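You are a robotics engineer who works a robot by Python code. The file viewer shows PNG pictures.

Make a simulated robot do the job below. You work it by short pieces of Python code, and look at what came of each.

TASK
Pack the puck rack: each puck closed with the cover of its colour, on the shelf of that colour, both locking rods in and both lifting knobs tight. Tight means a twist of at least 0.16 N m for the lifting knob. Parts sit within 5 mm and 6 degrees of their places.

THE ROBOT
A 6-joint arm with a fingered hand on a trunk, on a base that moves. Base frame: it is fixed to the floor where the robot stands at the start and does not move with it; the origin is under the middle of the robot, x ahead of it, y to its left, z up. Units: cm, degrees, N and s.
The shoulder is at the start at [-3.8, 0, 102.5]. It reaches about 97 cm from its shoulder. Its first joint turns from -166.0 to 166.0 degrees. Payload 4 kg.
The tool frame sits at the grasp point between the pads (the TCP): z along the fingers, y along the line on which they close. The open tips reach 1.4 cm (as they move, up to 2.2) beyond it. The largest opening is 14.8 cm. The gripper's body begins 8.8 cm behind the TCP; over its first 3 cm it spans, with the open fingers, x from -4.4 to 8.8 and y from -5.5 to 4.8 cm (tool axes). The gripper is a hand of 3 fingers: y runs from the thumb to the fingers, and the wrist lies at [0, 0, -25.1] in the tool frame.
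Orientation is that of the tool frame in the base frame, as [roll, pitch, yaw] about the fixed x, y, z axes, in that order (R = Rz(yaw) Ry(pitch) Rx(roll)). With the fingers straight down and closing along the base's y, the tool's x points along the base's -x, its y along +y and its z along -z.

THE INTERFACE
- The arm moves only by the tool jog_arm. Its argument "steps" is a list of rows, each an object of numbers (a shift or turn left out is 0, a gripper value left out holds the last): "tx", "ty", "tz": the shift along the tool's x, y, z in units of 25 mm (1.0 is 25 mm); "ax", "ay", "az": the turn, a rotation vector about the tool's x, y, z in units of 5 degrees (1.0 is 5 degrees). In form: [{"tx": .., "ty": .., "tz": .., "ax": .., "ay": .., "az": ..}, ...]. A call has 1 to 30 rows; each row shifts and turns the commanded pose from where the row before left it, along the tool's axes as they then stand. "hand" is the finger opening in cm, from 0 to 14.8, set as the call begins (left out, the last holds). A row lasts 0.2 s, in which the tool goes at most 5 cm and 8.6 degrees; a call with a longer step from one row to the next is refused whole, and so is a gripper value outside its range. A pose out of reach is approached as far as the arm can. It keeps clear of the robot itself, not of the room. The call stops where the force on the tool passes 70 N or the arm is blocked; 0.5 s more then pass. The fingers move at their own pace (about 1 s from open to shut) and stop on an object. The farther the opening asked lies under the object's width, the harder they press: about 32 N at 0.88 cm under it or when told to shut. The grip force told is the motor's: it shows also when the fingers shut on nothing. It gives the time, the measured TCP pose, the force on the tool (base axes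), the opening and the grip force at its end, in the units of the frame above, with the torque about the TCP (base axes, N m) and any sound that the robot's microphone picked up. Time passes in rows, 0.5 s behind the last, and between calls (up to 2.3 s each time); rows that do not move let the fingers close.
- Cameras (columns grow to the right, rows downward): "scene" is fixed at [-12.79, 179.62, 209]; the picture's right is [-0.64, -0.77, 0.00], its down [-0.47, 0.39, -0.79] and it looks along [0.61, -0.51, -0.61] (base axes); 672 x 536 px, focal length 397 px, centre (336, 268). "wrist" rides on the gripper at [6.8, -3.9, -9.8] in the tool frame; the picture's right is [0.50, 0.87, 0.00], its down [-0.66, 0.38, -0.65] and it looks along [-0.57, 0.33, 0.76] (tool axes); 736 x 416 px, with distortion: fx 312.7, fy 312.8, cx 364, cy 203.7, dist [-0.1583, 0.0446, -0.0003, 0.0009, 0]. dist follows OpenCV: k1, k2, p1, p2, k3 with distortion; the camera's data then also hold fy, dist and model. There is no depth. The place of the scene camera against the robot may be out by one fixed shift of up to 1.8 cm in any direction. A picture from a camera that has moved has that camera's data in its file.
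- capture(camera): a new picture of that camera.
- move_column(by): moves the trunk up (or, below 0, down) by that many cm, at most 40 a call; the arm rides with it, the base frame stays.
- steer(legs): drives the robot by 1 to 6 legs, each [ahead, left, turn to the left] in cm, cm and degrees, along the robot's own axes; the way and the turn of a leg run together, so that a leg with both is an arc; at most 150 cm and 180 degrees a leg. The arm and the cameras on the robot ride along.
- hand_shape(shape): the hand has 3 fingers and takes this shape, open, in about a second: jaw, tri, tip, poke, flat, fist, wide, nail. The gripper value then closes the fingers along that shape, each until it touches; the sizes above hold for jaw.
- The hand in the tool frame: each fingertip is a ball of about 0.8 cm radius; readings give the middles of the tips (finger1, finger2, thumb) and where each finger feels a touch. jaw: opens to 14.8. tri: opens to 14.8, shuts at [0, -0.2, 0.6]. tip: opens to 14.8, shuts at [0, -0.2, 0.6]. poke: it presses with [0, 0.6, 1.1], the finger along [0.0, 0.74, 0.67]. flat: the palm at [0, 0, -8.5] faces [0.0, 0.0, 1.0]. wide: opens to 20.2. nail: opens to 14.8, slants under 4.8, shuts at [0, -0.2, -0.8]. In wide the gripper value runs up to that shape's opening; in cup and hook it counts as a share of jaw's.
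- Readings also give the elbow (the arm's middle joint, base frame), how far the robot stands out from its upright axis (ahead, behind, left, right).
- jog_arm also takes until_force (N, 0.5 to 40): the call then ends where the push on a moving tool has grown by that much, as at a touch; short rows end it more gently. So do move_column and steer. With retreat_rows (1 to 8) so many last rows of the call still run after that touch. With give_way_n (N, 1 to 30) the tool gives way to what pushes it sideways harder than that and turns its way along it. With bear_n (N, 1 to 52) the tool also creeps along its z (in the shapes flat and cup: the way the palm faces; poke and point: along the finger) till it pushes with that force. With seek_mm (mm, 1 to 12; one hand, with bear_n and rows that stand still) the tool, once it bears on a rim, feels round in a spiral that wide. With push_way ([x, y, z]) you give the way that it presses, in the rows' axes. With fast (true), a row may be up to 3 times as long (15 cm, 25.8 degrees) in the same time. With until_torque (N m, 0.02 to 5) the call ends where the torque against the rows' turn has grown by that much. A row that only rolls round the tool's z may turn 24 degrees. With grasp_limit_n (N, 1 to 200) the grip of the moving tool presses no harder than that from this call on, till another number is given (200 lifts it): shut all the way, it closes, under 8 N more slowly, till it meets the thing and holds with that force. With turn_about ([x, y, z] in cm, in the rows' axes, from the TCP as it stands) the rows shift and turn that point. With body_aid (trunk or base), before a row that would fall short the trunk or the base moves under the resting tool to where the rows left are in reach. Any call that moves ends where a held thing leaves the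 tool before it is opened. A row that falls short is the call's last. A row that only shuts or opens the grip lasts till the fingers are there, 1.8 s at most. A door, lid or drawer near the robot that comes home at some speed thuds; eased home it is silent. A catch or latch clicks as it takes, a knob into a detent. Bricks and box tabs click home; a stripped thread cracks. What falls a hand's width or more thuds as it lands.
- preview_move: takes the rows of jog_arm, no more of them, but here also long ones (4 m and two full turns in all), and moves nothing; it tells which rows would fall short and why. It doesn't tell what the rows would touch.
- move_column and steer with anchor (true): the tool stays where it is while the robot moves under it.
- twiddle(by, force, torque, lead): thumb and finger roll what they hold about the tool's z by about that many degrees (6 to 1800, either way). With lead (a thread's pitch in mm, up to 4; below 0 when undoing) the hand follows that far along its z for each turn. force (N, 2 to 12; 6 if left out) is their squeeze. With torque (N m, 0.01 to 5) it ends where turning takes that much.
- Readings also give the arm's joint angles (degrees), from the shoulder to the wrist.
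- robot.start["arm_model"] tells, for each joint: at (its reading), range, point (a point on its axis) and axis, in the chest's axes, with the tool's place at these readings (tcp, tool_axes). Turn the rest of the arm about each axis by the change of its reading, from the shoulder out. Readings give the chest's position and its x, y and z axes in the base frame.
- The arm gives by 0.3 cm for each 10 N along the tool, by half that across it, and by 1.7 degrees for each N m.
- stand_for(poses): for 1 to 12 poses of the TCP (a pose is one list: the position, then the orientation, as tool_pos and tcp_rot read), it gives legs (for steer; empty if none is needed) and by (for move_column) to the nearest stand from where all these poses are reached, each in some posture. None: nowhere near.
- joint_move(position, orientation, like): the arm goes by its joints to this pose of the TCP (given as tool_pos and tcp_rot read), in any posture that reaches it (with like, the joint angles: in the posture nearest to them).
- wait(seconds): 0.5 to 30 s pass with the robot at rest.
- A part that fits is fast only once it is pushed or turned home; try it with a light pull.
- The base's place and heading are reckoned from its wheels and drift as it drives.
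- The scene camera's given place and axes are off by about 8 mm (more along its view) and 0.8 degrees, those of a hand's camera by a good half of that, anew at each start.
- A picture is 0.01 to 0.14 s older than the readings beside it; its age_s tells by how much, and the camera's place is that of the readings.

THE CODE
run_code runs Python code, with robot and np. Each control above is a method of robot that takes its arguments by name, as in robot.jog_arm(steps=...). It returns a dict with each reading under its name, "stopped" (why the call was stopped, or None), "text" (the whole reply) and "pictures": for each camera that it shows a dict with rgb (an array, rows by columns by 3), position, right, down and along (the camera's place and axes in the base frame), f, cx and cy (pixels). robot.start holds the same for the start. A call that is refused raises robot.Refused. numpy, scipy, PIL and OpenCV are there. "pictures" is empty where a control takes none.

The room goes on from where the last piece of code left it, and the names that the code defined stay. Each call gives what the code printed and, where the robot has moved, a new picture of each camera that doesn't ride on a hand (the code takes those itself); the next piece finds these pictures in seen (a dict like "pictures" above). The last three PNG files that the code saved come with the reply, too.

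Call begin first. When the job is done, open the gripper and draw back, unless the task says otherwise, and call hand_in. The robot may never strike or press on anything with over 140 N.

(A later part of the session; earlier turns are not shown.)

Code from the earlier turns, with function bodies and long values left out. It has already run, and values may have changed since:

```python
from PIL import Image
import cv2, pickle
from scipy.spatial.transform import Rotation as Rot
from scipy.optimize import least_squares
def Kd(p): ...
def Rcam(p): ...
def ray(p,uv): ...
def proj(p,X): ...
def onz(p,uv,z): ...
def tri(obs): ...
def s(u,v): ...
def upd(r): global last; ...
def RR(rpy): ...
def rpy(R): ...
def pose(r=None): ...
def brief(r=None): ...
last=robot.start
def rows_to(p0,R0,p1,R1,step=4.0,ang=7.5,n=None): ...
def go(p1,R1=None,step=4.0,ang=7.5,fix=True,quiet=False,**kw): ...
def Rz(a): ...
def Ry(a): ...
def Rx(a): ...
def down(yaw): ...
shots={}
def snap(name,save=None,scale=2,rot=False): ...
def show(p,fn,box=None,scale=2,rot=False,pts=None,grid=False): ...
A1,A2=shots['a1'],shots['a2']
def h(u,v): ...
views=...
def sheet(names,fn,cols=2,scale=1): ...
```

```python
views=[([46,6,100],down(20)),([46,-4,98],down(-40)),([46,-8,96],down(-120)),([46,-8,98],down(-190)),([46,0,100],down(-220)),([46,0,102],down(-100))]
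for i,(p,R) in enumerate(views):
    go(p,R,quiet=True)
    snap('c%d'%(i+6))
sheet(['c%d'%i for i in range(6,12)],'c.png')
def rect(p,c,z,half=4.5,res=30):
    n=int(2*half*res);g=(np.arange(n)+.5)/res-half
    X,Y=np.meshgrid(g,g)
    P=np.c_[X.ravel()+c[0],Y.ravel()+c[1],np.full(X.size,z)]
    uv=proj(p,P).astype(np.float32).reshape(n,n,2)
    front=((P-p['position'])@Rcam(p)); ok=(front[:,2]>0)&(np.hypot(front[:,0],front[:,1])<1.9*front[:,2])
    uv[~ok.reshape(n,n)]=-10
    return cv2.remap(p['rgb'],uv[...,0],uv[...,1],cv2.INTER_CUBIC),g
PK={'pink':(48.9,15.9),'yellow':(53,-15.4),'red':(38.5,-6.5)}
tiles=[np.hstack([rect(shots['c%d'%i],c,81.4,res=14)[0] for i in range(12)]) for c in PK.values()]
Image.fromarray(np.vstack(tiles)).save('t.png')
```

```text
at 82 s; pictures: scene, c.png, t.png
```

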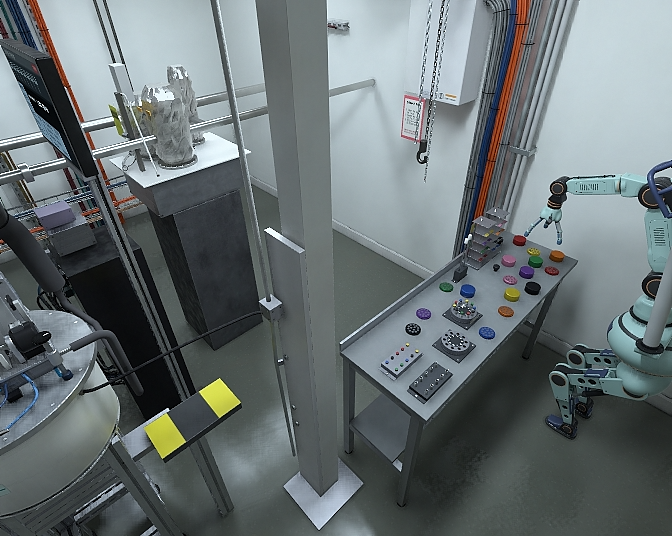

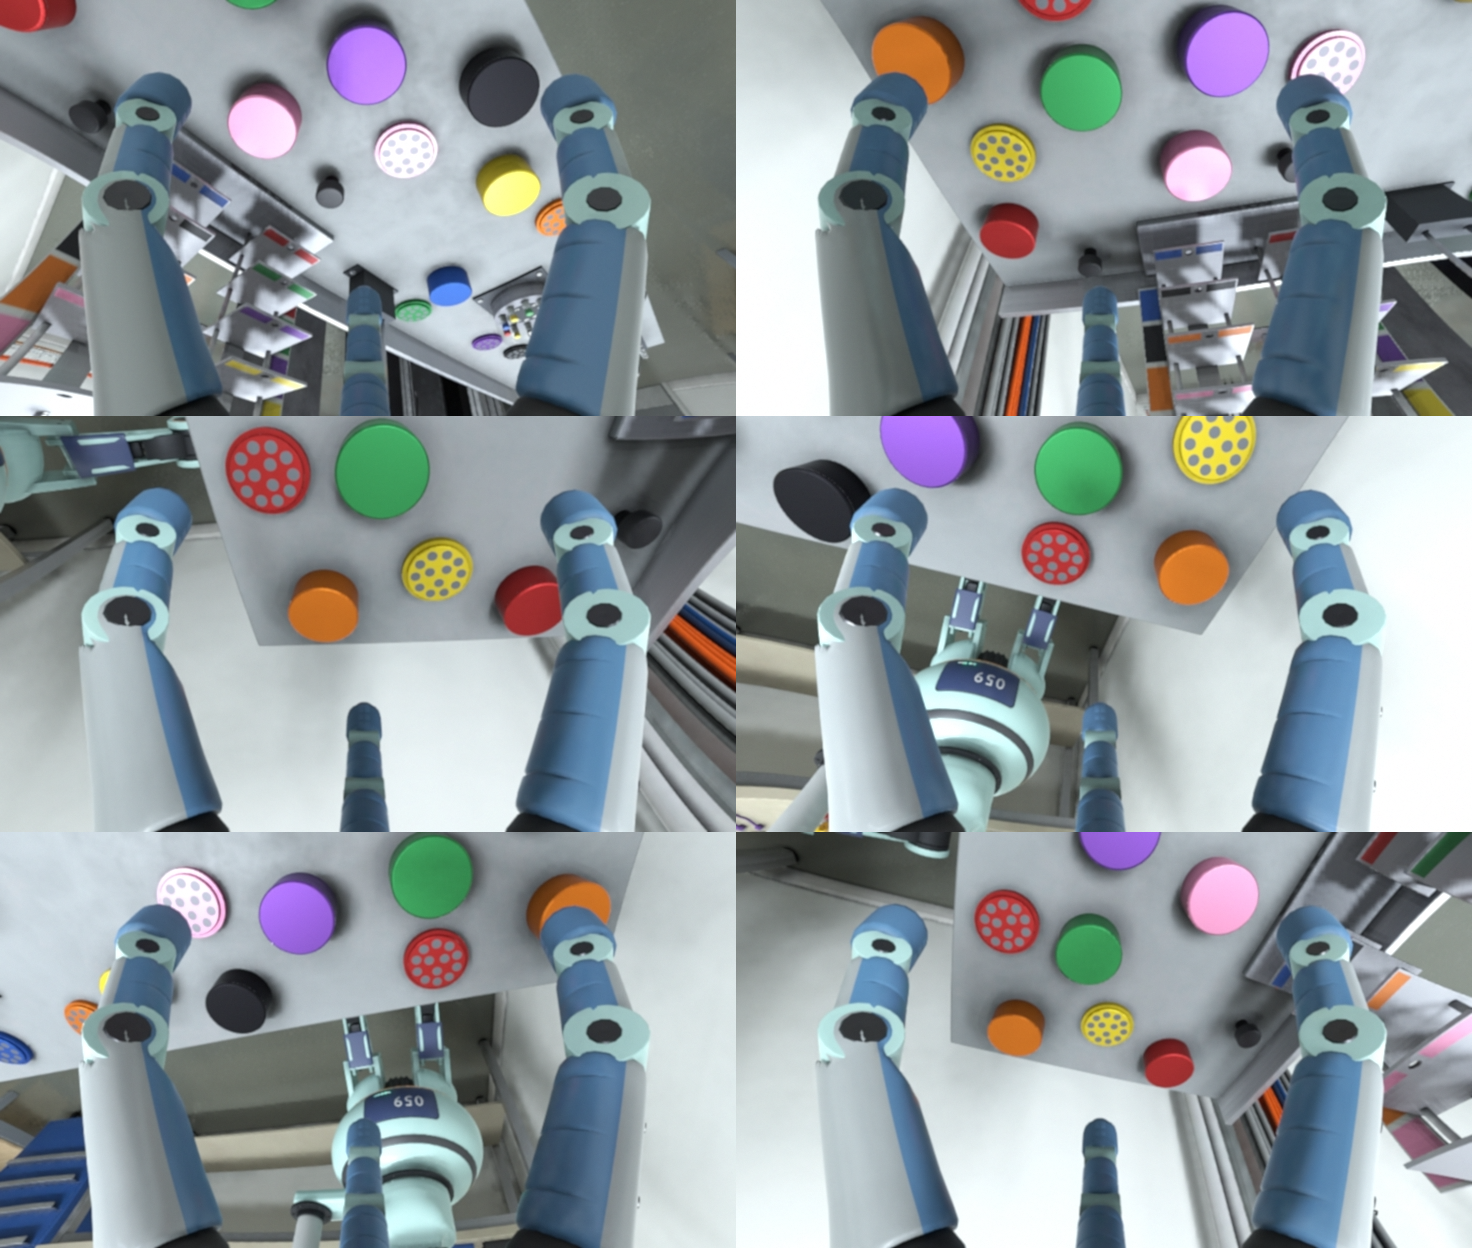

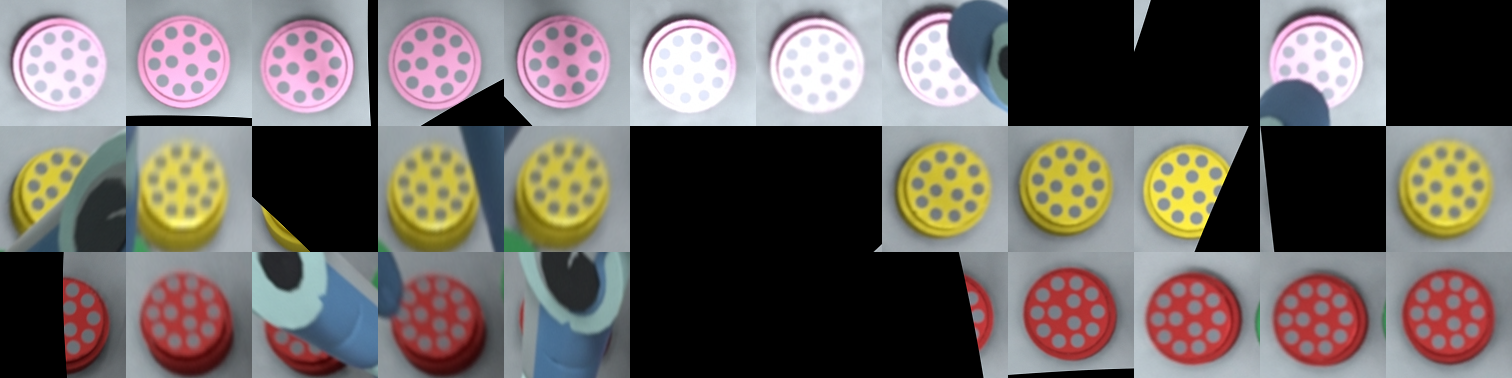

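```python
from scipy import ndimage as ndi
def dots(p,c,z,res=30):
    im,g=rect(p,c,z,res=res); f=im.astype(float)
    X,Y=np.meshgrid(g,g);rr=np.hypot(X,Y)
    m=rr<2.6
    px=f[m]; mu=px.mean(0); u,s_,vt=np.linalg.svd(px-mu,full_matrices=False)
    pc=(f-mu)@vt[0]
    best=None
    for sg in (1,-1):
        L=-ndi.gaussian_laplace(sg*pc,0.28*res)
        mx=(L==ndi.maximum_filter(L,int(0.8*res)))&(rr<2.95)&(L>0)
        ij=np.argwhere(mx); v=L[mx]; o=np.argsort(-v)[:13]
        if len(o)<13: continue
        sc=v[o].min()
        if best is None or sc>best[0]: best=(sc,ij[o],L)
    if best is None: return None
    out=[]
    for i,j in best[1]:
        L=best[2];k=6
        w_=np.clip(L[i-k:i+k+1,j-k:j+k+1]-0.6*L[i,j],0,None)
        ci,cj=ndi.center_of_mass(w_)
        out.append([c[0]+g[j]+(cj-k)/res,c[1]+g[i]+(ci-k)/res,z])
    return np.array(out)
use={'pink':[0,1,2,3,4,5,6],'yellow':[1,3,4,7,8,11],'red':[1,3,8,9,10,11]}
obs=[];ref={}
for k,l in use.items():
    rf=dots(shots['c%d'%{'pink':1,'yellow':8,'red':8}[k]],PK[k],81.4); ref[k]=rf
    for i in l:
        p=shots['c%d'%i]; d=dots(p,PK[k],81.4)
        if d is None: print('none',k,i);continue
        sh=np.zeros(3)
        for it in range(5):
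            D=np.linalg.norm((d+sh)[:,None]-rf[None],axis=2);j=D.argmin(1);ok=D.min(1)<0.6
            sh=np.median(rf[j][ok]-d[ok],axis=0)
        ok=D.min(1)<0.15
        print(k,i,ok.sum(),sh,D.min(1)[ok].mean().round(3))
        for a,b in zip(proj(p,d[ok]),j[ok]): obs.append((i,k,b,a))
def corr(p,x):
    q=dict(p);R=Rcam(p);q['position']=p['position']+R@x[:3];R2=R@Rot.from_rotvec(np.radians(x[3:6])).as_matrix()
    q['right'],q['down'],q['along']=R2.T;return q
keys=list(use)
def res_(x):
    P={k:np.c_[x[7+26*n:7+26*(n+1)].reshape(13,2),np.full(13,x[6])] for n,k in enumerate(keys)}
    Q={i:corr(shots['c%d'%i],x) for i in range(12)}
    out=[]
    for i in range(12):
        o=[t for t in obs if t[0]==i]
        if o: out.append((proj(Q[i],[P[t[1]][t[2]] for t in o])-np.array([t[3] for t in o])).ravel())
    return np.concatenate(out)
x0=np.r_[np.zeros(6),81.4,np.concatenate([ref[k][:,:2].ravel() for k in keys])]
print(np.std(res_(x0)))
sol=least_squares(res_,x0,loss='soft_l1');print(np.std(sol.fun),np.round(sol.x[:7],3))
cov=np.linalg.inv(sol.jac.T@sol.jac)*np.var(sol.fun);print(np.round(np.sqrt(np.diag(cov))[:7],3))
for n,k in enumerate(keys):
    P=sol.x[7+26*n:7+26*(n+1)].reshape(13,2);c=P.mean(0);print(k,c,np.sort(np.linalg.norm(P-c,axis=1)))
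CAL=sol.x[:6].copy()
```

```text
pink 0 13 [-0.3 -0.4  0. ] 0.016
pink 1 13 [0. 0. 0.] 0.0
pink 2 13 [ 0.36 -0.49  0.  ] 0.015
pink 3 13 [ 0.15 -0.13  0.  ] 0.006
pink 4 13 [-0.21 -0.05  0.  ] 0.015
numpy/_core/fromnumeric.py:3860: RuntimeWarning: Mean of empty slice.
  return _methods._mean(a, axis=axis, dtype=dtype,
numpy/_core/_methods.py:136: RuntimeWarning: invalid value encountered in divide
  ret = um.true_divide(
code9:37: RuntimeWarning: Mean of empty slice.
  print(k,i,ok.sum(),sh,D.min(1)[ok].mean().round(3))
numpy/_core/_methods.py:144: RuntimeWarning: invalid value encountered in scalar divide
  ret = ret.dtype.type(ret / rcount)
pink 5 0 [nan nan nan] nan
pink 6 2 [0.26 0.54 0.  ] 0.01
yellow 1 13 [0.2  0.01 0.  ] 0.02
yellow 3 13 [ 0.31 -0.19  0.  ] 0.017
yellow 4 13 [-0.12  0.17  0.  ] 0.018
yellow 7 13 [-0.41 -0.29  0.  ] 0.011
yellow 8 13 [0. 0. 0.] 0.0
yellow 11 13 [-0.13 -0.04  0.  ] 0.008
red 1 13 [ 0.17 -0.03  0.  ] 0.03
red 3 13 [ 0.3  -0.16  0.  ] 0.034
red 8 13 [0. 0. 0.] 0.0
red 9 13 [ 0.36 -0.45  0.  ] 0.018
red 10 13 [ 0.27 -0.5   0.  ] 0.017
red 11 13 [-0.13 -0.06  0.  ] 0.013
2.6465192155179187
0.8496714901173159 [-0.08  3.47 -4.59 -0.08  0.41 -0.22 87.21]
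[0.03 0.98 1.14 0.08 0.06 0.05 1.5 ]
pink [48.56 16.1 ] [0.88 0.88 0.88 2.11 2.11 2.12 2.12 2.13 2.13 2.13 2.14 2.14 2.14]
yellow [ 52.9  -15.43] [0.88 0.88 0.89 2.13 2.14 2.14 2.15 2.15 2.16 2.16 2.16 2.16 2.17]
red [38.34 -6.35] [0.86 0.87 0.87 2.14 2.14 2.16 2.16 2.16 2.17 2.17 2.17 2.18 2.19]
at 82 s; pictures: none, as the robot has not moved
```

```python
views=[([44,-6,100],Rx(-25)@down(-120)),([46,2,98],Rx(-30)@down(-120)),([44,-6,98],Rx(25)@down(-120)),([42,-8,98],Ry(20)@down(-30)),([40,-8,100],Ry(-20)@down(-30)),([48,-8,98],Ry(-35)@down(-210)),([50,10,96],Ry(-40)@down(-210))]
for i,(p,R) in enumerate(views):
    go(p,R,quiet=True); print(last['joint angles'])
    snap('c%d'%(i+12))
sheet(['c%d'%i for i in range(12,19)],'c.png')
tiles=[np.hstack([rect(shots['c%d'%i],c,81.4,res=18)[0] for i in range(12,19)]) for c in PK.values()]
Image.fromarray(np.vstack(tiles)).save('t.png')
```

```text
[-6.0, 8.9, 0.0, 100.0, -28.5, 65.9, 49.0]
[-17.7, 16.4, 0.0, 93.9, -33.3, 72.4, 61.7]
[20.8, 14.2, 0.0, 96.2, 28.5, 71.6, -3.1]
[9.4, 19.0, 0.0, 85.9, -1.1, 83.9, -69.0]
[14.8, -8.0, 0.0, 121.4, 12.2, 37.5, -82.4]
[13.5, -0.9, 0.0, 122.3, 36.5, 16.9, 75.2]
ERR 4.89 1.7
[-8.5, 0.8, 0.0, 124.8, -48.6, 8.1, 173.9]
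at 100 s; pictures: scene, c.png, t.png
```

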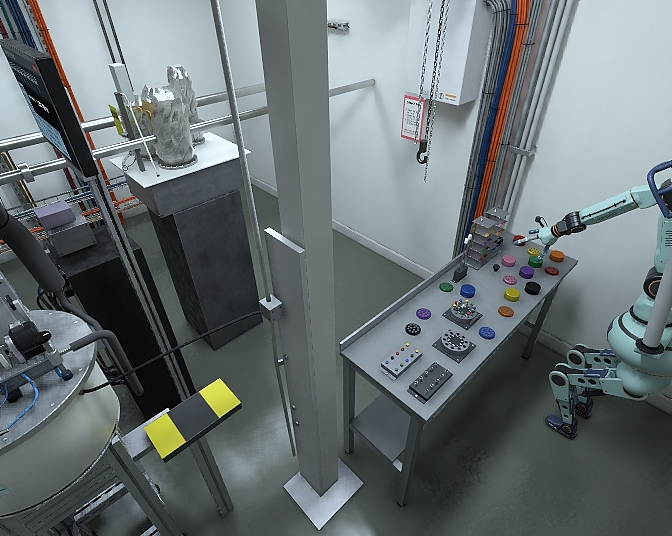

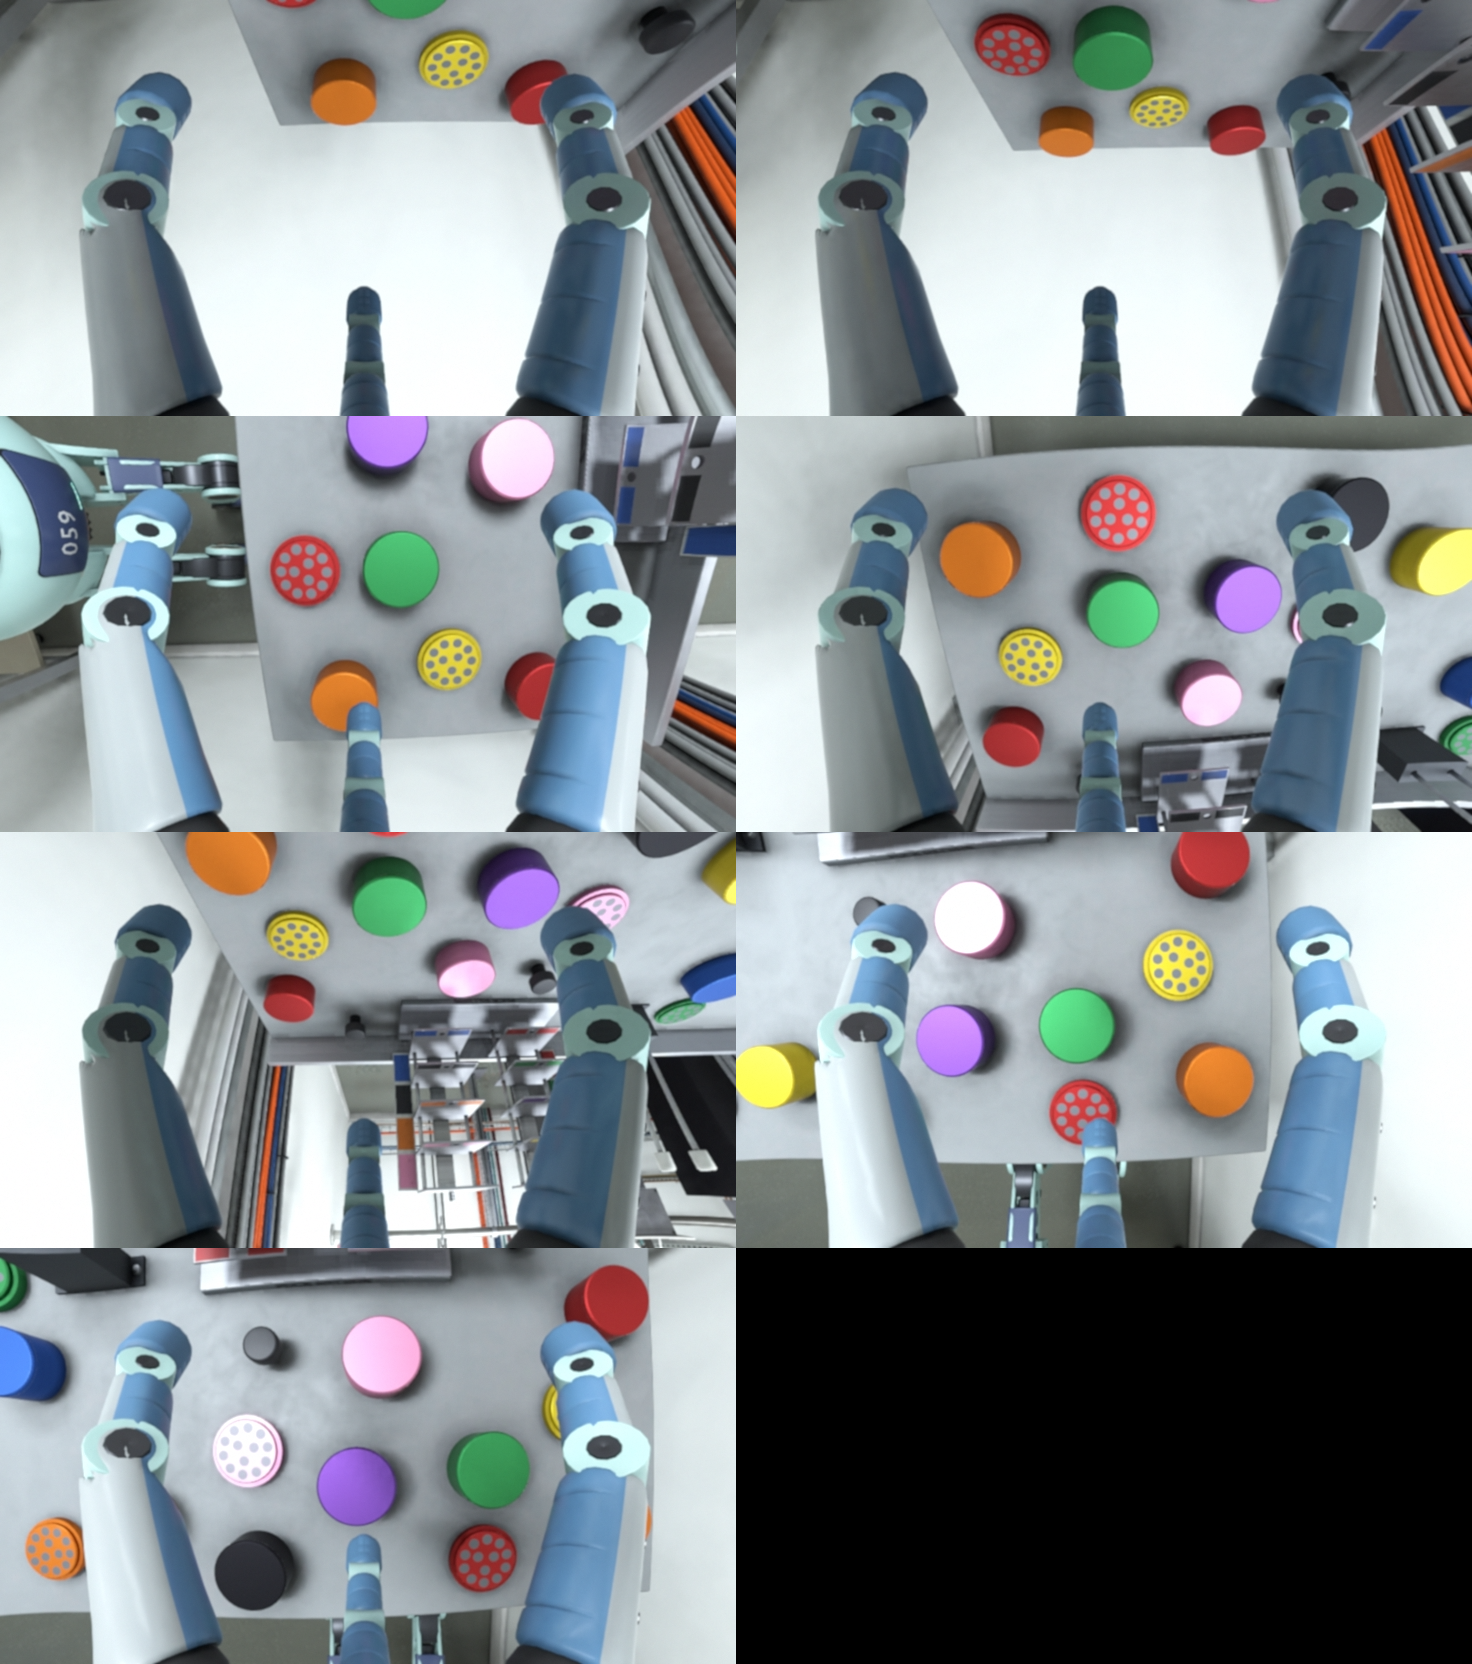

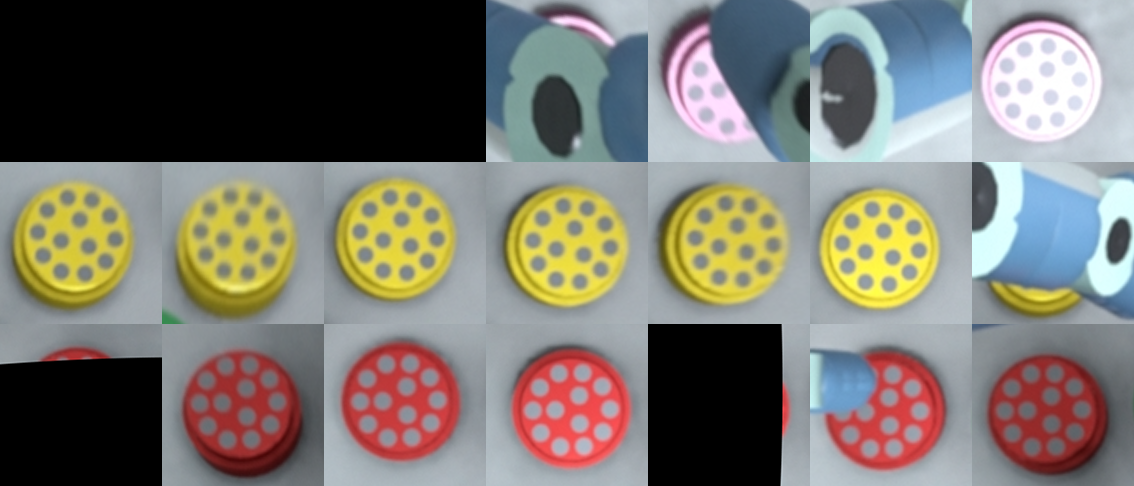

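```python
print(last['text'])
obs=[t for t in obs if not(t[1]=='pink' and t[0]==6)]
use2={'pink':[18],'yellow':[12,13,14,15,16,17],'red':[13,14,15,18]}
for k,l in use2.items():
    rf=ref[k]
    for i in l:
        p=shots['c%d'%i]; d=dots(p,PK[k],81.4)
        if d is None: print('none',k,i);continue
        sh=np.median(rf,axis=0)*0+rf.mean(0)-d.mean(0)
        for it in range(5):
            D=np.linalg.norm((d+sh)[:,None]-rf[None],axis=2);j=D.argmin(1);ok=D.min(1)<0.6
            if ok.sum()<6: break
            sh=np.median(rf[j][ok]-d[ok],axis=0)
        ok=D.min(1)<0.15
        print(k,i,ok.sum(),sh)
        if ok.sum()>=10:
            for a,b in zip(proj(p,d[ok]),j[ok]): obs.append((i,k,b,a))
def res_(x,pr=False):
    P={k:np.c_[x[7+26*n:7+26*(n+1)].reshape(13,2),np.full(13,x[6])] for n,k in enumerate(keys)}
    out=[]
    for i in range(19):
        o=[t for t in obs if t[0]==i]
        if o:
            e=(proj(corr(shots['c%d'%i],x),[P[t[1]][t[2]] for t in o])-np.array([t[3] for t in o]));out.append(e.ravel())
            if pr: print(i,len(o),e.mean(0),e.std(0))
    return np.concatenate(out)
sol=least_squares(res_,x0,loss='soft_l1');print(np.std(sol.fun),np.round(sol.x[:7],3))
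cov=np.linalg.inv(sol.jac.T@sol.jac)*np.var(sol.fun);print(np.round(np.sqrt(np.diag(cov))[:7],3))
res_(sol.x,True)
for n,k in enumerate(keys):
    P=sol.x[7+26*n:7+26*(n+1)].reshape(13,2);c=P.mean(0);print(k,c,np.sort(np.linalg.norm(P-c,axis=1)))
CAL=sol.x[:6].copy()
for i in range(19):
    p=shots['c%d'%i];t,R=p['tcp'];print(i,R.T@(p['position']-t),R.T@p['along'],p['base'])
```

```text
t: 99.8
tool_pos: [49.23, 5.19, 96.43]
tcp_rot: [-158.3, -32.4, -36.3]
wrist_force: [0.1, 0.8, 0.7]
torque: [-0.02, -0.01, 0.03]
finger_gap: 14.72
grip_force: 0.1
shape: jaw
fingertips: [[7.18, 4.09, 0.61], [-7.13, 4.12, 0.63], [-0.03, -8.25, 0.58]]
joint angles: [-8.5, 0.8, 0.0, 124.8, -48.6, 8.1, 173.9]
elbow: [7.48, 0.32, 138.22]
out of reach, approached as far as the arm can: row 4 (row 4: joint 6 at its end (1 is at the shoulder); short by 1.1 cm and 1.0 degrees)
joints allow a turn about the tool's z of: [0.0, -350.0]
trunk travel left (down, up): [-17.5, 14.2]
robot x, y, heading: [-0.41, 0.09, -0.1]
stands out: [54.2, 31.3, 34.3, 26.0]
chest position: [-6.77, 0.06, 103.01]
chest axes: [[0.9823, 0.0, -0.1874], [0.0, 1.0, 0.0001], [0.1874, -0.0001, 0.9823]]
pink 18 13 [ 0.33 -0.4   0.  ]
yellow 12 13 [ 0.05 -0.08  0.  ]
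yellow 13 13 [ 0.01 -0.01  0.  ]
yellow 14 13 [ 0.16 -0.04  0.  ]
yellow 15 13 [-0.46 -0.53  0.  ]
yellow 16 13 [-0.5 -0.4  0. ]
yellow 17 13 [ 0.37 -0.69  0.  ]
red 13 13 [ 0.   -0.07  0.  ]
red 14 13 [0.1  0.03 0.  ]
red 15 13 [-0.49 -0.46  0.  ]
red 18 13 [ 0.28 -0.49  0.  ]
0.6137409732322193 [-0.07 -0.34 -0.06  0.14  0.33 -0.11 81.24]
[0.02 0.03 0.01 0.05 0.04 0.03 0.02]
0 13 [-0.84  1.11] [0.09 0.15]
1 39 [0.31 0.  ] [0.36 0.45]
2 13 [ 0.6  -0.15] [0.11 0.13]
3 39 [0.05 0.48] [0.29 0.25]
4 26 [ 1.04 -0.23] [0.1  0.12]
7 13 [ 0.17 -0.24] [0.04 0.04]
8 26 [-0.12 -0.88] [0.1  0.07]
9 13 [0.93 0.02] [0.13 0.09]
10 13 [-0.56  0.56] [0.08 0.11]
11 26 [-0.49 -0.05] [0.09 0.16]
12 13 [0.84 0.17] [0.05 0.05]
13 26 [-0.28  0.33] [0.33 0.14]
14 26 [ 0.71 -0.6 ] [0.25 0.17]
15 26 [-1.46 -0.24] [0.18 0.16]
16 13 [-0.39 -0.31] [0.05 0.05]
17 13 [0.37 0.55] [0.06 0.07]
18 26 [-0.71  0.23] [0.45 0.28]
pink [48.57 16.09] [0.88 0.88 0.88 2.11 2.12 2.12 2.13 2.13 2.13 2.13 2.14 2.14 2.14]
yellow [ 52.85 -15.36] [0.88 0.88 0.88 2.13 2.13 2.14 2.14 2.14 2.14 2.15 2.15 2.15 2.16]
red [38.33 -6.3 ] [0.86 0.87 0.87 2.14 2.14 2.16 2.16 2.16 2.17 2.17 2.17 2.17 2.19]
0 [ 6.92 -4.03 -9.81] [-0.57  0.33  0.76] [-0.41, 0.09, -0.1]
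1 [ 6.77 -3.87 -9.67] [-0.57  0.33  0.76] [-0.41, 0.09, -0.1]
2 [ 6.87 -4.01 -9.8 ] [-0.57  0.33  0.76] [-0.41, 0.09, -0.1]
3 [ 6.78 -3.91 -9.94] [-0.57  0.33  0.76] [-0.41, 0.09, -0.1]
4 [ 6.63 -3.91 -9.86] [-0.57  0.33  0.76] [-0.41, 0.09, -0.1]
5 [ 6.79 -3.9  -9.88] [-0.57  0.33  0.76] [-0.41, 0.09, -0.1]
6 [ 6.89 -4.02 -9.89] [-0.57  0.33  0.76] [-0.41, 0.09, -0.1]
7 [ 6.75 -4.02 -9.84] [-0.57  0.33  0.76] [-0.41, 0.09, -0.1]
8 [ 6.71 -3.92 -9.85] [-0.57  0.33  0.76] [-0.41, 0.09, -0.1]
9 [ 6.84 -3.96 -9.96] [-0.57  0.33  0.76] [-0.41, 0.09, -0.1]
10 [ 6.91 -3.96 -9.79] [-0.57  0.33  0.76] [-0.41, 0.09, -0.1]
11 [ 6.79 -3.92 -9.95] [-0.57  0.33  0.76] [-0.41, 0.09, -0.1]
12 [ 6.66 -3.92 -9.8 ] [-0.57  0.33  0.76] [-0.41, 0.09, -0.1]
13 [ 6.63 -3.95 -9.73] [-0.57  0.33  0.76] [-0.41, 0.09, -0.1]
14 [  6.75  -4.15 -10.05] [-0.57  0.33  0.76] [-0.41, 0.09, -0.1]
15 [ 7.03 -4.08 -9.86] [-0.57  0.33  0.76] [-0.41, 0.09, -0.1]
16 [ 6.77 -3.95 -9.89] [-0.57  0.33  0.76] [-0.41, 0.09, -0.1]
17 [ 6.83 -4.02 -9.9 ] [-0.57  0.33  0.76] [-0.41, 0.09, -0.1]
18 [ 6.93 -3.94 -9.91] [-0.57  0.32  0.76] [-0.41, 0.09, -0.1]
at 100 s; pictures: none, as the robot has not moved
```

```python
AM=robot.start['arm_model']
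JI=[0,1,3,4,5,6]
JLO=np.array([AM['range'][i][0] for i in JI]);JHI=np.array([AM['range'][i][1] for i in JI])
JAT=np.array([AM['at'][i] for i in JI]);JP=np.array([AM['point'][i] for i in JI]);JA=np.array([AM['axis'][i] for i in JI]);JA/=np.linalg.norm(JA,axis=1)[:,None]
TA=np.array(AM['tool_axes']).T
def chest(r=None):
    r=r or last; return np.array(r['chest position']),np.array(r['chest axes']).T
def fk(q,ch=None,full=False):
    c,C=ch or chest()
    R=np.eye(3);t=np.zeros(3);pts=[]
    for i in range(6):
        pts.append(c+C@(R@JP[i]+t))
        Ri=Rot.from_rotvec(JA[i]*np.radians(q[i]-JAT[i])).as_matrix()
        t=t+R@(JP[i]-Ri@JP[i]);R=R@Ri
    p=c+C@(R@np.array(AM['tcp'])+t);Rt=C@R@TA
    return (p,Rt,np.array(pts)) if full else (p,Rt)
def qnow(): return np.array([last['joint angles'][i] for i in JI])
def ik(p,R,q0=None,ch=None):
    q0=qnow() if q0 is None else np.array(q0,float)
    def f(q):
        a,B=fk(q,ch);return np.r_[a-p,20*Rot.from_matrix(R.T@B).as_rotvec()]
    s_=least_squares(f,q0,x_scale=10);return s_.x,np.linalg.norm(s_.fun)
a,B=fk(qnow());print(a,rpy(B),last['tool_pos'],last['tcp_rot'])
raw=dict(shots)
for k in shots: shots[k]=corr(raw[k],CAL)
def snap(name,save=None,scale=2,rot=False):
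    r=robot.capture(camera='wrist');p=dict(r['pictures']['wrist']);p['tcp']=pose();p['base']=last['robot x, y, heading'];p['tips']=last['fingertips'];raw[name]=p;p=corr(p,CAL);shots[name]=p
    if save: show(p,save,scale=scale,rot=rot)
    return p
def circ(c,r,z,n=72):
    a=np.linspace(0,2*np.pi,n,endpoint=False);return np.c_[c[0]+r*np.cos(a),c[1]+r*np.sin(a),np.full(n,z)]
def samp(img,uv): 
    return np.stack([ndi.map_coordinates(img[...,k].astype(float),[uv[...,1],uv[...,0]],order=1,mode='nearest') for k in range(3)],-1)
def silh(p,c,r,z0,z1,n=72):
    # which rim (0 bottom,1 top) is on the outline at each angle
    a=np.linspace(0,2*np.pi,n,endpoint=False);nv=np.c_[np.cos(a),np.sin(a)]
    fac=((p['position'][:2]-c[:2])@nv.T)-r
    return np.where(fac>0,0,1),np.abs(fac)/np.linalg.norm(p['position'][:2]-c[:2]+1e-6)
def edges(p,c,r,z0,z1,w=5,mode='chroma',toponly=False,n=72):
    c=np.array(c[:2],float);which,mar=silh(p,c,r,z0,z1,n)
    P=circ(c,r,0,n);P[:,2]=np.where(which==1,z1,z0)
    a=np.linspace(0,2*np.pi,n,endpoint=False);T=np.c_[-np.sin(a),np.cos(a),0*a]
    uv=proj(p,P);tg=proj(p,P+0.02*T)-uv;N=np.c_[tg[:,1],-tg[:,0]];N/=np.linalg.norm(N,axis=1)[:,None]
    ce=proj(p,[c[0],c[1],(z0+z1)/2])[0];N*=np.sign(((uv-ce)*N).sum(1))[:,None]
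    ts=np.arange(-w,w+.01,.25);Sx=samp(p['rgb'],uv[:,None]+ts[None,:,None]*N[:,None])
    if mode=='chroma': f=(Sx.max(-1)-Sx.min(-1))/(Sx.max(-1)+20)
    else: f=-Sx.mean(-1)/255
    g=-ndi.gaussian_filter1d(f,2,axis=1,order=1);k=g.argmax(1)
    ok=(k>2)&(k<len(ts)-3)&(g.max(1)>0.006)&(uv[:,0]>w)&(uv[:,0]<735-w)&(uv[:,1]>w)&(uv[:,1]<415-w)&(mar>0.15)
    if toponly: ok&=which==1
    return dict(p=p,a=a[ok],which=which[ok],uv=(uv+ts[k][:,None]*N)[ok],N=N[ok])
def cylres(E,c,r,z0,z1):
    P=np.c_[c[0]+r*np.cos(E['a']),c[1]+r*np.sin(E['a']),np.where(E['which']==1,z1,z0)]
    return ((proj(E['p'],P)-E['uv'])*E['N']).sum(1) if len(P) else np.zeros(0)
def fitcyl(ps,c,r,z0,z1,free=(0,1),mode='chroma',toponly=False,ws=(8,4,3)):
    x=np.array([c[0],c[1],r,z0,z1],float);free=list(free)
    for w_ in ws:
        Es=[edges(p,x[:2],*x[2:],w=w_,mode=mode,toponly=toponly) for p in ps]
        def f(y):
            z=x.copy();z[free]=y;return np.concatenate([cylres(E,z[:2],*z[2:]) for E in Es])
        s_=least_squares(f,x[free],loss='cauchy',f_scale=0.7);x[free]=s_.x
    return x,len(s_.fun),float(np.median(np.abs(s_.fun)))
V=lambda l:[shots['c%d'%i] for i in l]
for k,c,l in [('green',(46.5,-6.3),[7,8,9,11,13,14,15,16,17,18]),('purple',(46.3,6.5),[0,1,2,3,4,6,7,10,15,16,17,18]),('orange',(42,-19),[8,9,11,12,13,15,17]),('red',(63.5,-19),[1,4,7,11,13,15,16])]:
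    p=shots['c17'] if k!='red' else shots['c15']
    uv={'green':(341,194),'purple':(213,209),'orange':(482,252),'red':(277,325)}[k]
    c=onz(p,uv,83.1);print(k,c,fitcyl(V(l),c,3.35,80.2,83.1,free=range(5)))
```

```text
[49.25  5.33 96.39] [-158.03  -32.44  -36.36] [49.23, 5.19, 96.43] [-158.3, -32.4, -36.3]
green [47.15 -5.91 83.1 ] (array([47.16, -5.89,  3.32, 80.19, 83.13]), 644, 0.48717112413017316)
purple [45.73  5.95 83.1 ] (array([45.71,  5.9 ,  3.27, 80.07, 83.22]), 773, 0.4988386030062848)
orange [ 41.9  -18.83  83.1 ] (array([ 42.06, -18.9 ,   3.38,  80.18,  83.06]), 455, 0.4933775884098297)
red [ 62.27 -17.59  83.1 ] (array([ 62.88, -18.01,   3.25,  80.18,  83.17]), 453, 0.2749554326983963)
at 100 s; pictures: none, as the robot has not moved
```

```python
CMD=list(pose())
def apply_rows(p,R,rows):
    p=p.copy();R=R.copy()
    for w_ in rows:
        p=p+R@np.array([w_.get('tx',0),w_.get('ty',0),w_.get('tz',0)])*2.5
        R=R@Rot.from_rotvec(np.radians(5*np.array([w_.get('ax',0),w_.get('ay',0),w_.get('az',0)]))).as_matrix()
    return p,R
def angd(A,B): return np.degrees(np.linalg.norm(Rot.from_matrix(A.T@B).as_rotvec()))
def blend(g=0.3):
    p,R=pose()
    CMD[0]=CMD[0]+g*(p-CMD[0]);CMD[1]=CMD[1]@Rot.from_rotvec(g*Rot.from_matrix(CMD[1].T@R).as_rotvec()).as_matrix()
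def sync(): CMD[0],CMD[1]=pose()
STD=('t','tool_pos','tcp_rot','wrist_force','torque','finger_gap','grip_force','shape','fingertips','joint angles','elbow','trunk travel left (down, up)','robot x, y, heading','stands out','chest position','chest axes')
def extra(r=None):
    r=r or last
    return [l for l in r['text'].split('\n') if l.split(':')[0] not in STD]
class Halt(Exception): pass
def jog(rows,g=0.25,**kw):
    r=upd(robot.jog_arm(steps=rows,**kw))
    CMD[0],CMD[1]=apply_rows(CMD[0],CMD[1],rows)
    p,R=pose()
    if r['stopped'] or np.linalg.norm(p-CMD[0])>0.8 or angd(R,CMD[1])>3 or 'bear_n' in kw or 'give_way_n' in kw: sync()
    elif np.linalg.norm(r['wrist_force'])<3: blend(g)
    return r
def go(p1,R1=None,step=4.0,ang=7.5,quiet=True,check=True,soft=False,**kw):
    p1=np.array(p1,float)
    if R1 is None: R1=CMD[1].copy()
    rows=rows_to(CMD[0],CMD[1],p1,R1,step,ang)
    while rows:
        if check:
            pv=robot.preview_move(steps=rows[:30])
            if 'short' in pv['text'] and 'no row' not in pv['text'].lower(): raise Halt(pv['text'])
        r=jog(rows[:30],**kw); rows=rows[30:]
        if r['stopped']:
            print('STOP',r['stopped']); brief()
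            if soft: return r
            raise Halt('stopped')
    p,R=pose();e=np.linalg.norm(p-p1);ea=angd(R,R1)
    if e>0.4 or ea>1.5: print('ERR',round(e,2),round(ea,1),extra())
    if e>1.5 and not soft: raise Halt('fell short')
    if not quiet: brief()
    return r
print(robot.preview_move(steps=rows_to(CMD[0],CMD[1],np.array([48,-5,102.]),Ry(-20)@down(-190))))
print(robot.preview_move(steps=rows_to(CMD[0],CMD[1],np.array([148,-5,102.]),Ry(-20)@down(-190))))
```

```text
{'stopped': None, 'text': 'every row is in reach\nfingertips at the last pose, as now bent (base frame): [[54.4, -10.1, 103.7], [41.3, -7.7, 98.9], [49.8, 3.2, 102.0]]', 'every row is in reach': '', 'fingertips at the last pose, as now bent (base frame)': [[54.4, -10.1, 103.7], [41.3, -7.7, 98.9], [49.8, 3.2, 102.0]], 'pictures': {}}
{'stopped': None, 'text': 'would fall short: row 8, 9, 10, 11, 12, 13, 14, 15, 16, 17, 18, 19, 20, 21, 22, 23, 24, 25 (row 8: the arm is stretched; short by 1.0 cm and 0.0 degrees; no clear posture reaches the last pose from here; with body_aid the robot looks for a place from which the rows are in reach)\nfingertips at the last pose, as now bent (base frame): [[154.4, -9.7, 103.7], [141.3, -7.3, 98.9], [149.8, 3.6, 102.1]]', 'would fall short': 'row 8, 9, 10, 11, 12, 13, 14, 15, 16, 17, 18, 19, 20, 21, 22, 23, 24, 25 (row 8: the arm is stretched; short by 1.0 cm and 0.0 degrees; no clear posture reaches the last pose from here; with body_aid the robot looks for a place from which the rows are in reach)', 'fingertips at the last pose, as now bent (base frame)': [[154.4, -9.7, 103.7], [141.3, -7.3, 98.9], [149.8, 3.6, 102.1]], 'pictures': {}}
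at 100 s; pictures: scene
```

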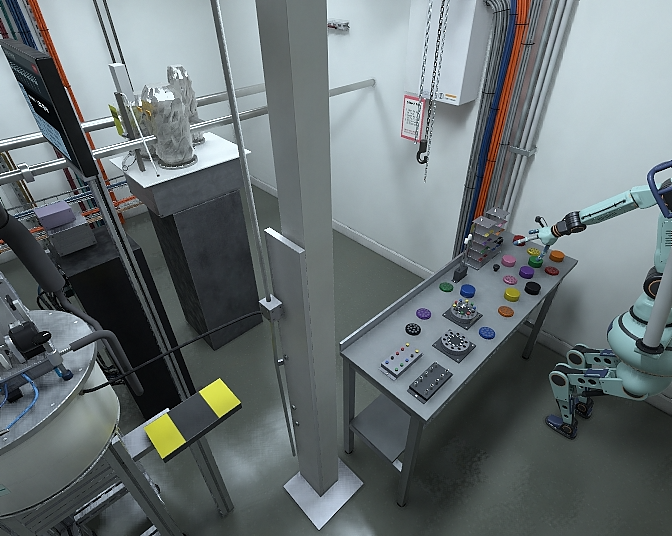

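```python
go([48,-5,102.],Ry(-20)@down(-190))
go([44,-5,110.],down(-120),quiet=False)
for i,hh in enumerate([14.8,9.5,8.2,6.6,4,2]):
    jog([{}]*4,hand=hh);print(hh,last['finger_gap'],last['fingertips'])
    snap('f%d'%i)
sheet(['f%d'%i for i in range(6)],'c.png')
```

```text
t 103.8 pos [44.27, -4.92, 110.1] rot [179.9, 0.0, 60.6] F [1.0, -0.8, 0.0] T [0.01, 0.04, -0.06] gap 14.72 grip 0.0 stop None
14.8 14.72 [[7.18, 4.09, 0.61], [-7.13, 4.12, 0.63], [-0.03, -8.25, 0.58]]
9.5 9.42 [[4.82, 2.84, 0.58], [-4.81, 2.82, 0.59], [0.08, -5.45, 0.56]]
8.2 8.18 [[4.24, 2.42, 0.57], [-4.14, 2.37, 0.62], [-0.01, -4.91, 0.57]]
6.6 6.59 [[3.52, 1.96, 0.61], [-3.47, 2.1, 0.57], [-0.02, -4.1, 0.55]]
4 3.87 [[2.36, 1.47, 0.58], [-2.36, 1.44, 0.56], [0.03, -2.8, 0.59]]
2 2.01 [[1.49, 0.81, 0.59], [-1.53, 0.9, 0.58], [0.07, -1.78, 0.59]]
at 113 s; pictures: scene, c.png
```

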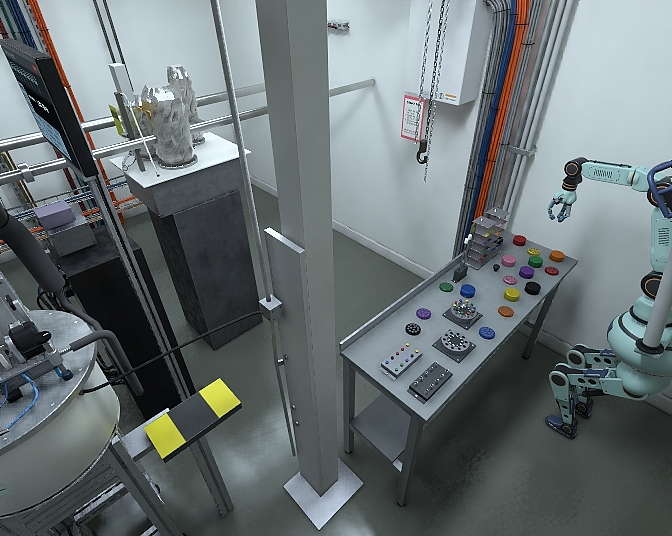

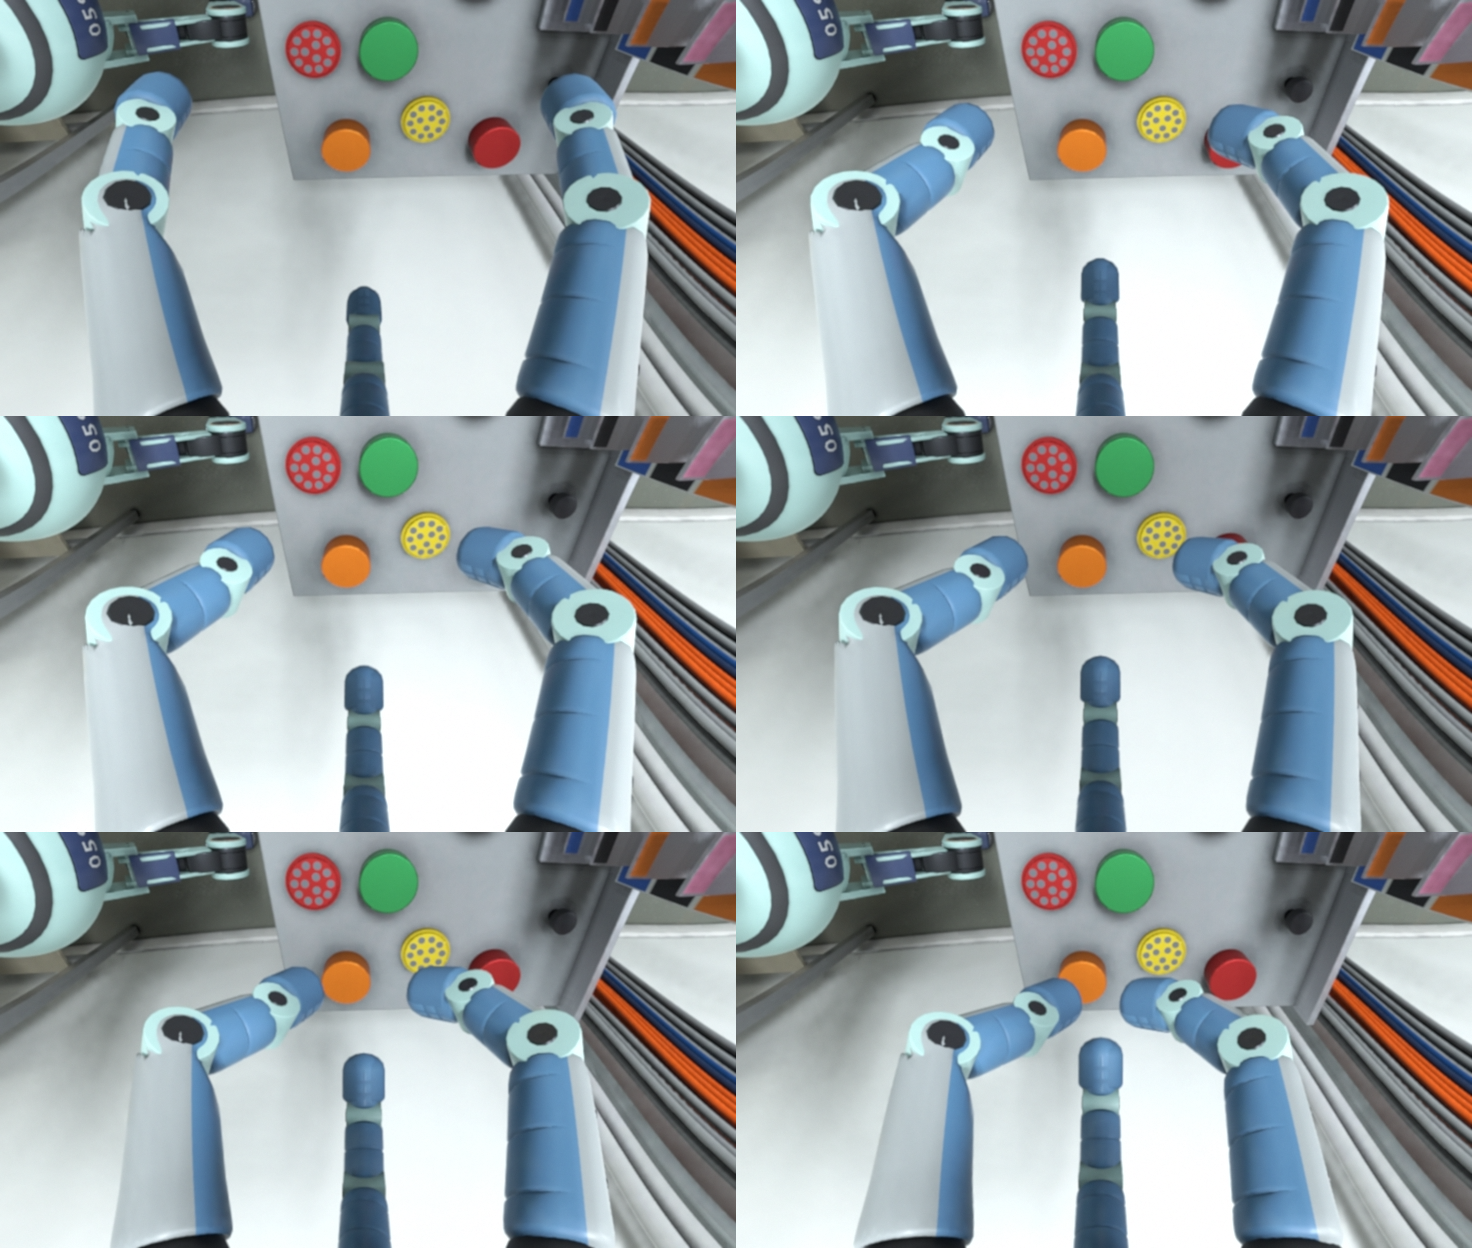

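```python
def toolcam(p):
    q=dict(p)
    Rn=np.array([[0.5,0.866,0],[-0.656,0.378,-0.6535],[-0.5655,0.3276,0.7568]]).T
    u,s_,vt=np.linalg.svd(Rn);Rn=u@vt
    q['position']=np.array([6.80,-3.94,-9.84]);q['right'],q['down'],q['along']=Rn.T
    return corr(q,CAL)
def prof(p,which,off=0.0,res=36):
    q=toolcam(p)
    e={'t':np.array([0,-1.,0]),'f1':np.array([.866,.5,0])}[which]
    n={'t':np.array([1.,0,0]),'f1':np.array([.5,-.866,0])}[which]
    r=np.arange(0,10,1/res);z=np.arange(-10,2.5,1/res);Rg,Zg=np.meshgrid(r,z)
    P=Rg.reshape(-1,1)*e+off*n+Zg.reshape(-1,1)*np.array([0,0,1.])
    uv=proj(q,P).astype(np.float32).reshape(*Rg.shape,2)
    a=cv2.remap(p['rgb'],uv[...,0],uv[...,1],cv2.INTER_CUBIC)
    for i in range(10):
        cv2.line(a,(i*res,0),(i*res,a.shape[0]),(255,0,0) if i%5==0 else (255,200,0),1)
        cv2.putText(a,str(i),(i*res+2,12),0,0.4,(255,0,0),1)
    for j in range(13):
        cv2.line(a,(0,j*res),(a.shape[1],j*res),(255,0,0) if j%5==0 else (255,200,0),1)
        cv2.putText(a,str(j-10),(2,j*res+12),0,0.4,(255,0,0),1)
    return a
Image.fromarray(np.vstack([np.hstack([prof(raw['f%d'%i],w_,1.0) for i in (1,2,3,4)]) for w_ in ('t','f1')])).save('p.png')
```

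```text
at 113 s; pictures: p.png
```

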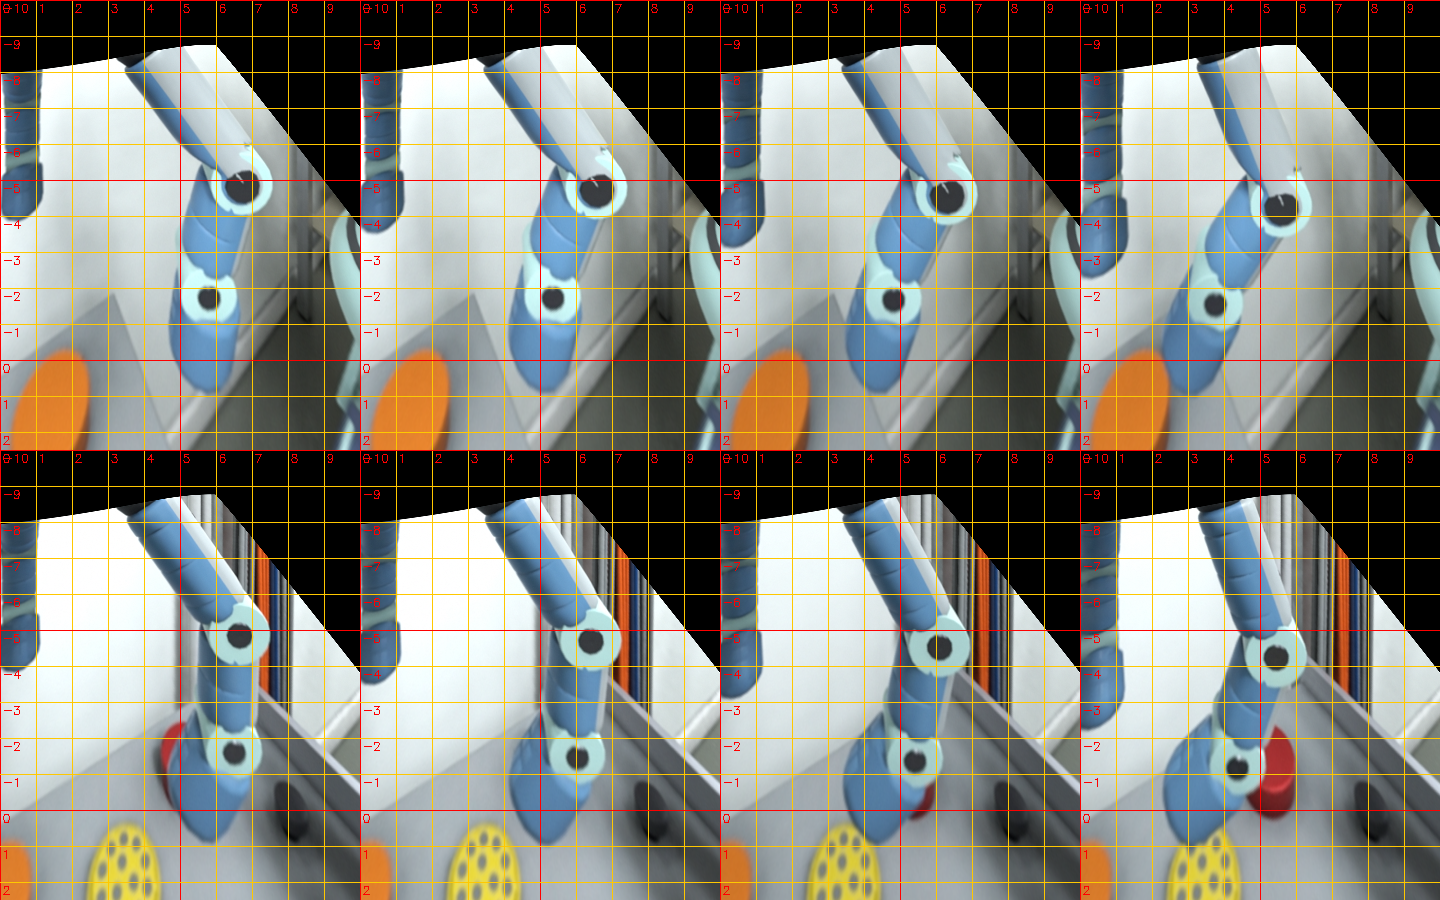

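```python
ZT=80.17;RC=3.3;HC=2.97
COV={};PUK={'pink':np.array([48.57,16.09]),'yellow':np.array([52.85,-15.36]),'red':np.array([38.33,-6.30])}
for k,c,l,md in [('green',(47.16,-5.89),[7,8,9,11,13,14,15,16,17,18],'chroma'),('purple',(45.7,5.9),[0,1,2,3,4,6,7,10,15,16,17,18],'chroma'),('orange',(42.06,-18.9),[8,9,11,12,13,15,17],'chroma'),('red',(62.9,-18),[1,4,7,11,13,15,16],'chroma'),('pink',(56.8,3.7),[0,1,4,6,7,11,14,15,16,18],'chroma'),('black',onz(shots['c18'],(254,326),83.1),[1,2,3,6,10,18],'dark'),('yellow',onz(shots['c6'],(510,190),83.1),[0,2,5,6],'chroma')]:
    x,n,e=fitcyl(V(l),c,RC,ZT,ZT+HC,free=(0,1,2),mode=md);COV[k]=x[:2];print(k,x,n,e)
print('knob1',onz(shots['c18'],(260,95),82.9),'knob2',onz(shots['c7'],(353,265),82.9))
def cylpts(c,r,z0,z1,n=36): return np.r_[circ(c,r,z0,n),circ(c,r,z1,n)]
p=shots['c4'];show(p,'a.png',pts=proj(p,np.vstack([cylpts(c,RC,ZT,ZT+HC) for c in COV.values()]+[np.r_[circ(c,3.3,ZT),circ(c,2.9,81.24)] for c in PUK.values()])))
p=shots['a3'];show(p,'b.png',box=(0,0,260,120),scale=5,rot=True,pts=proj(p,np.vstack([np.r_[circ(c,3.3,ZT),circ(c,3.3,ZT+.55),circ(c,2.9,81.24)] for c in PUK.values()])))
```

```text
green [47.16 -5.89  3.32 80.17 83.14] 644 0.4997534283102727
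purple [45.71  5.89  3.31 80.17 83.14] 773 0.5059061417601896
orange [ 42.07 -18.88   3.36  80.17  83.14] 455 0.2603904445094208
red [ 62.9  -18.03   3.26  80.17  83.14] 453 0.25662524430831707
pink [56.83  3.8   3.35 80.17 83.14] 611 0.5003235015731267
black [37.63 15.33  3.31 80.17 83.14] 372 0.49429851449303486
yellow [41.63 26.87  3.36 80.17 83.14] 222 0.4776395326571435
knob1 [57.99 14.15 82.9 ] knob2 [69.23 -9.39 82.9 ]
at 113 s; pictures: a.png, b.png
```

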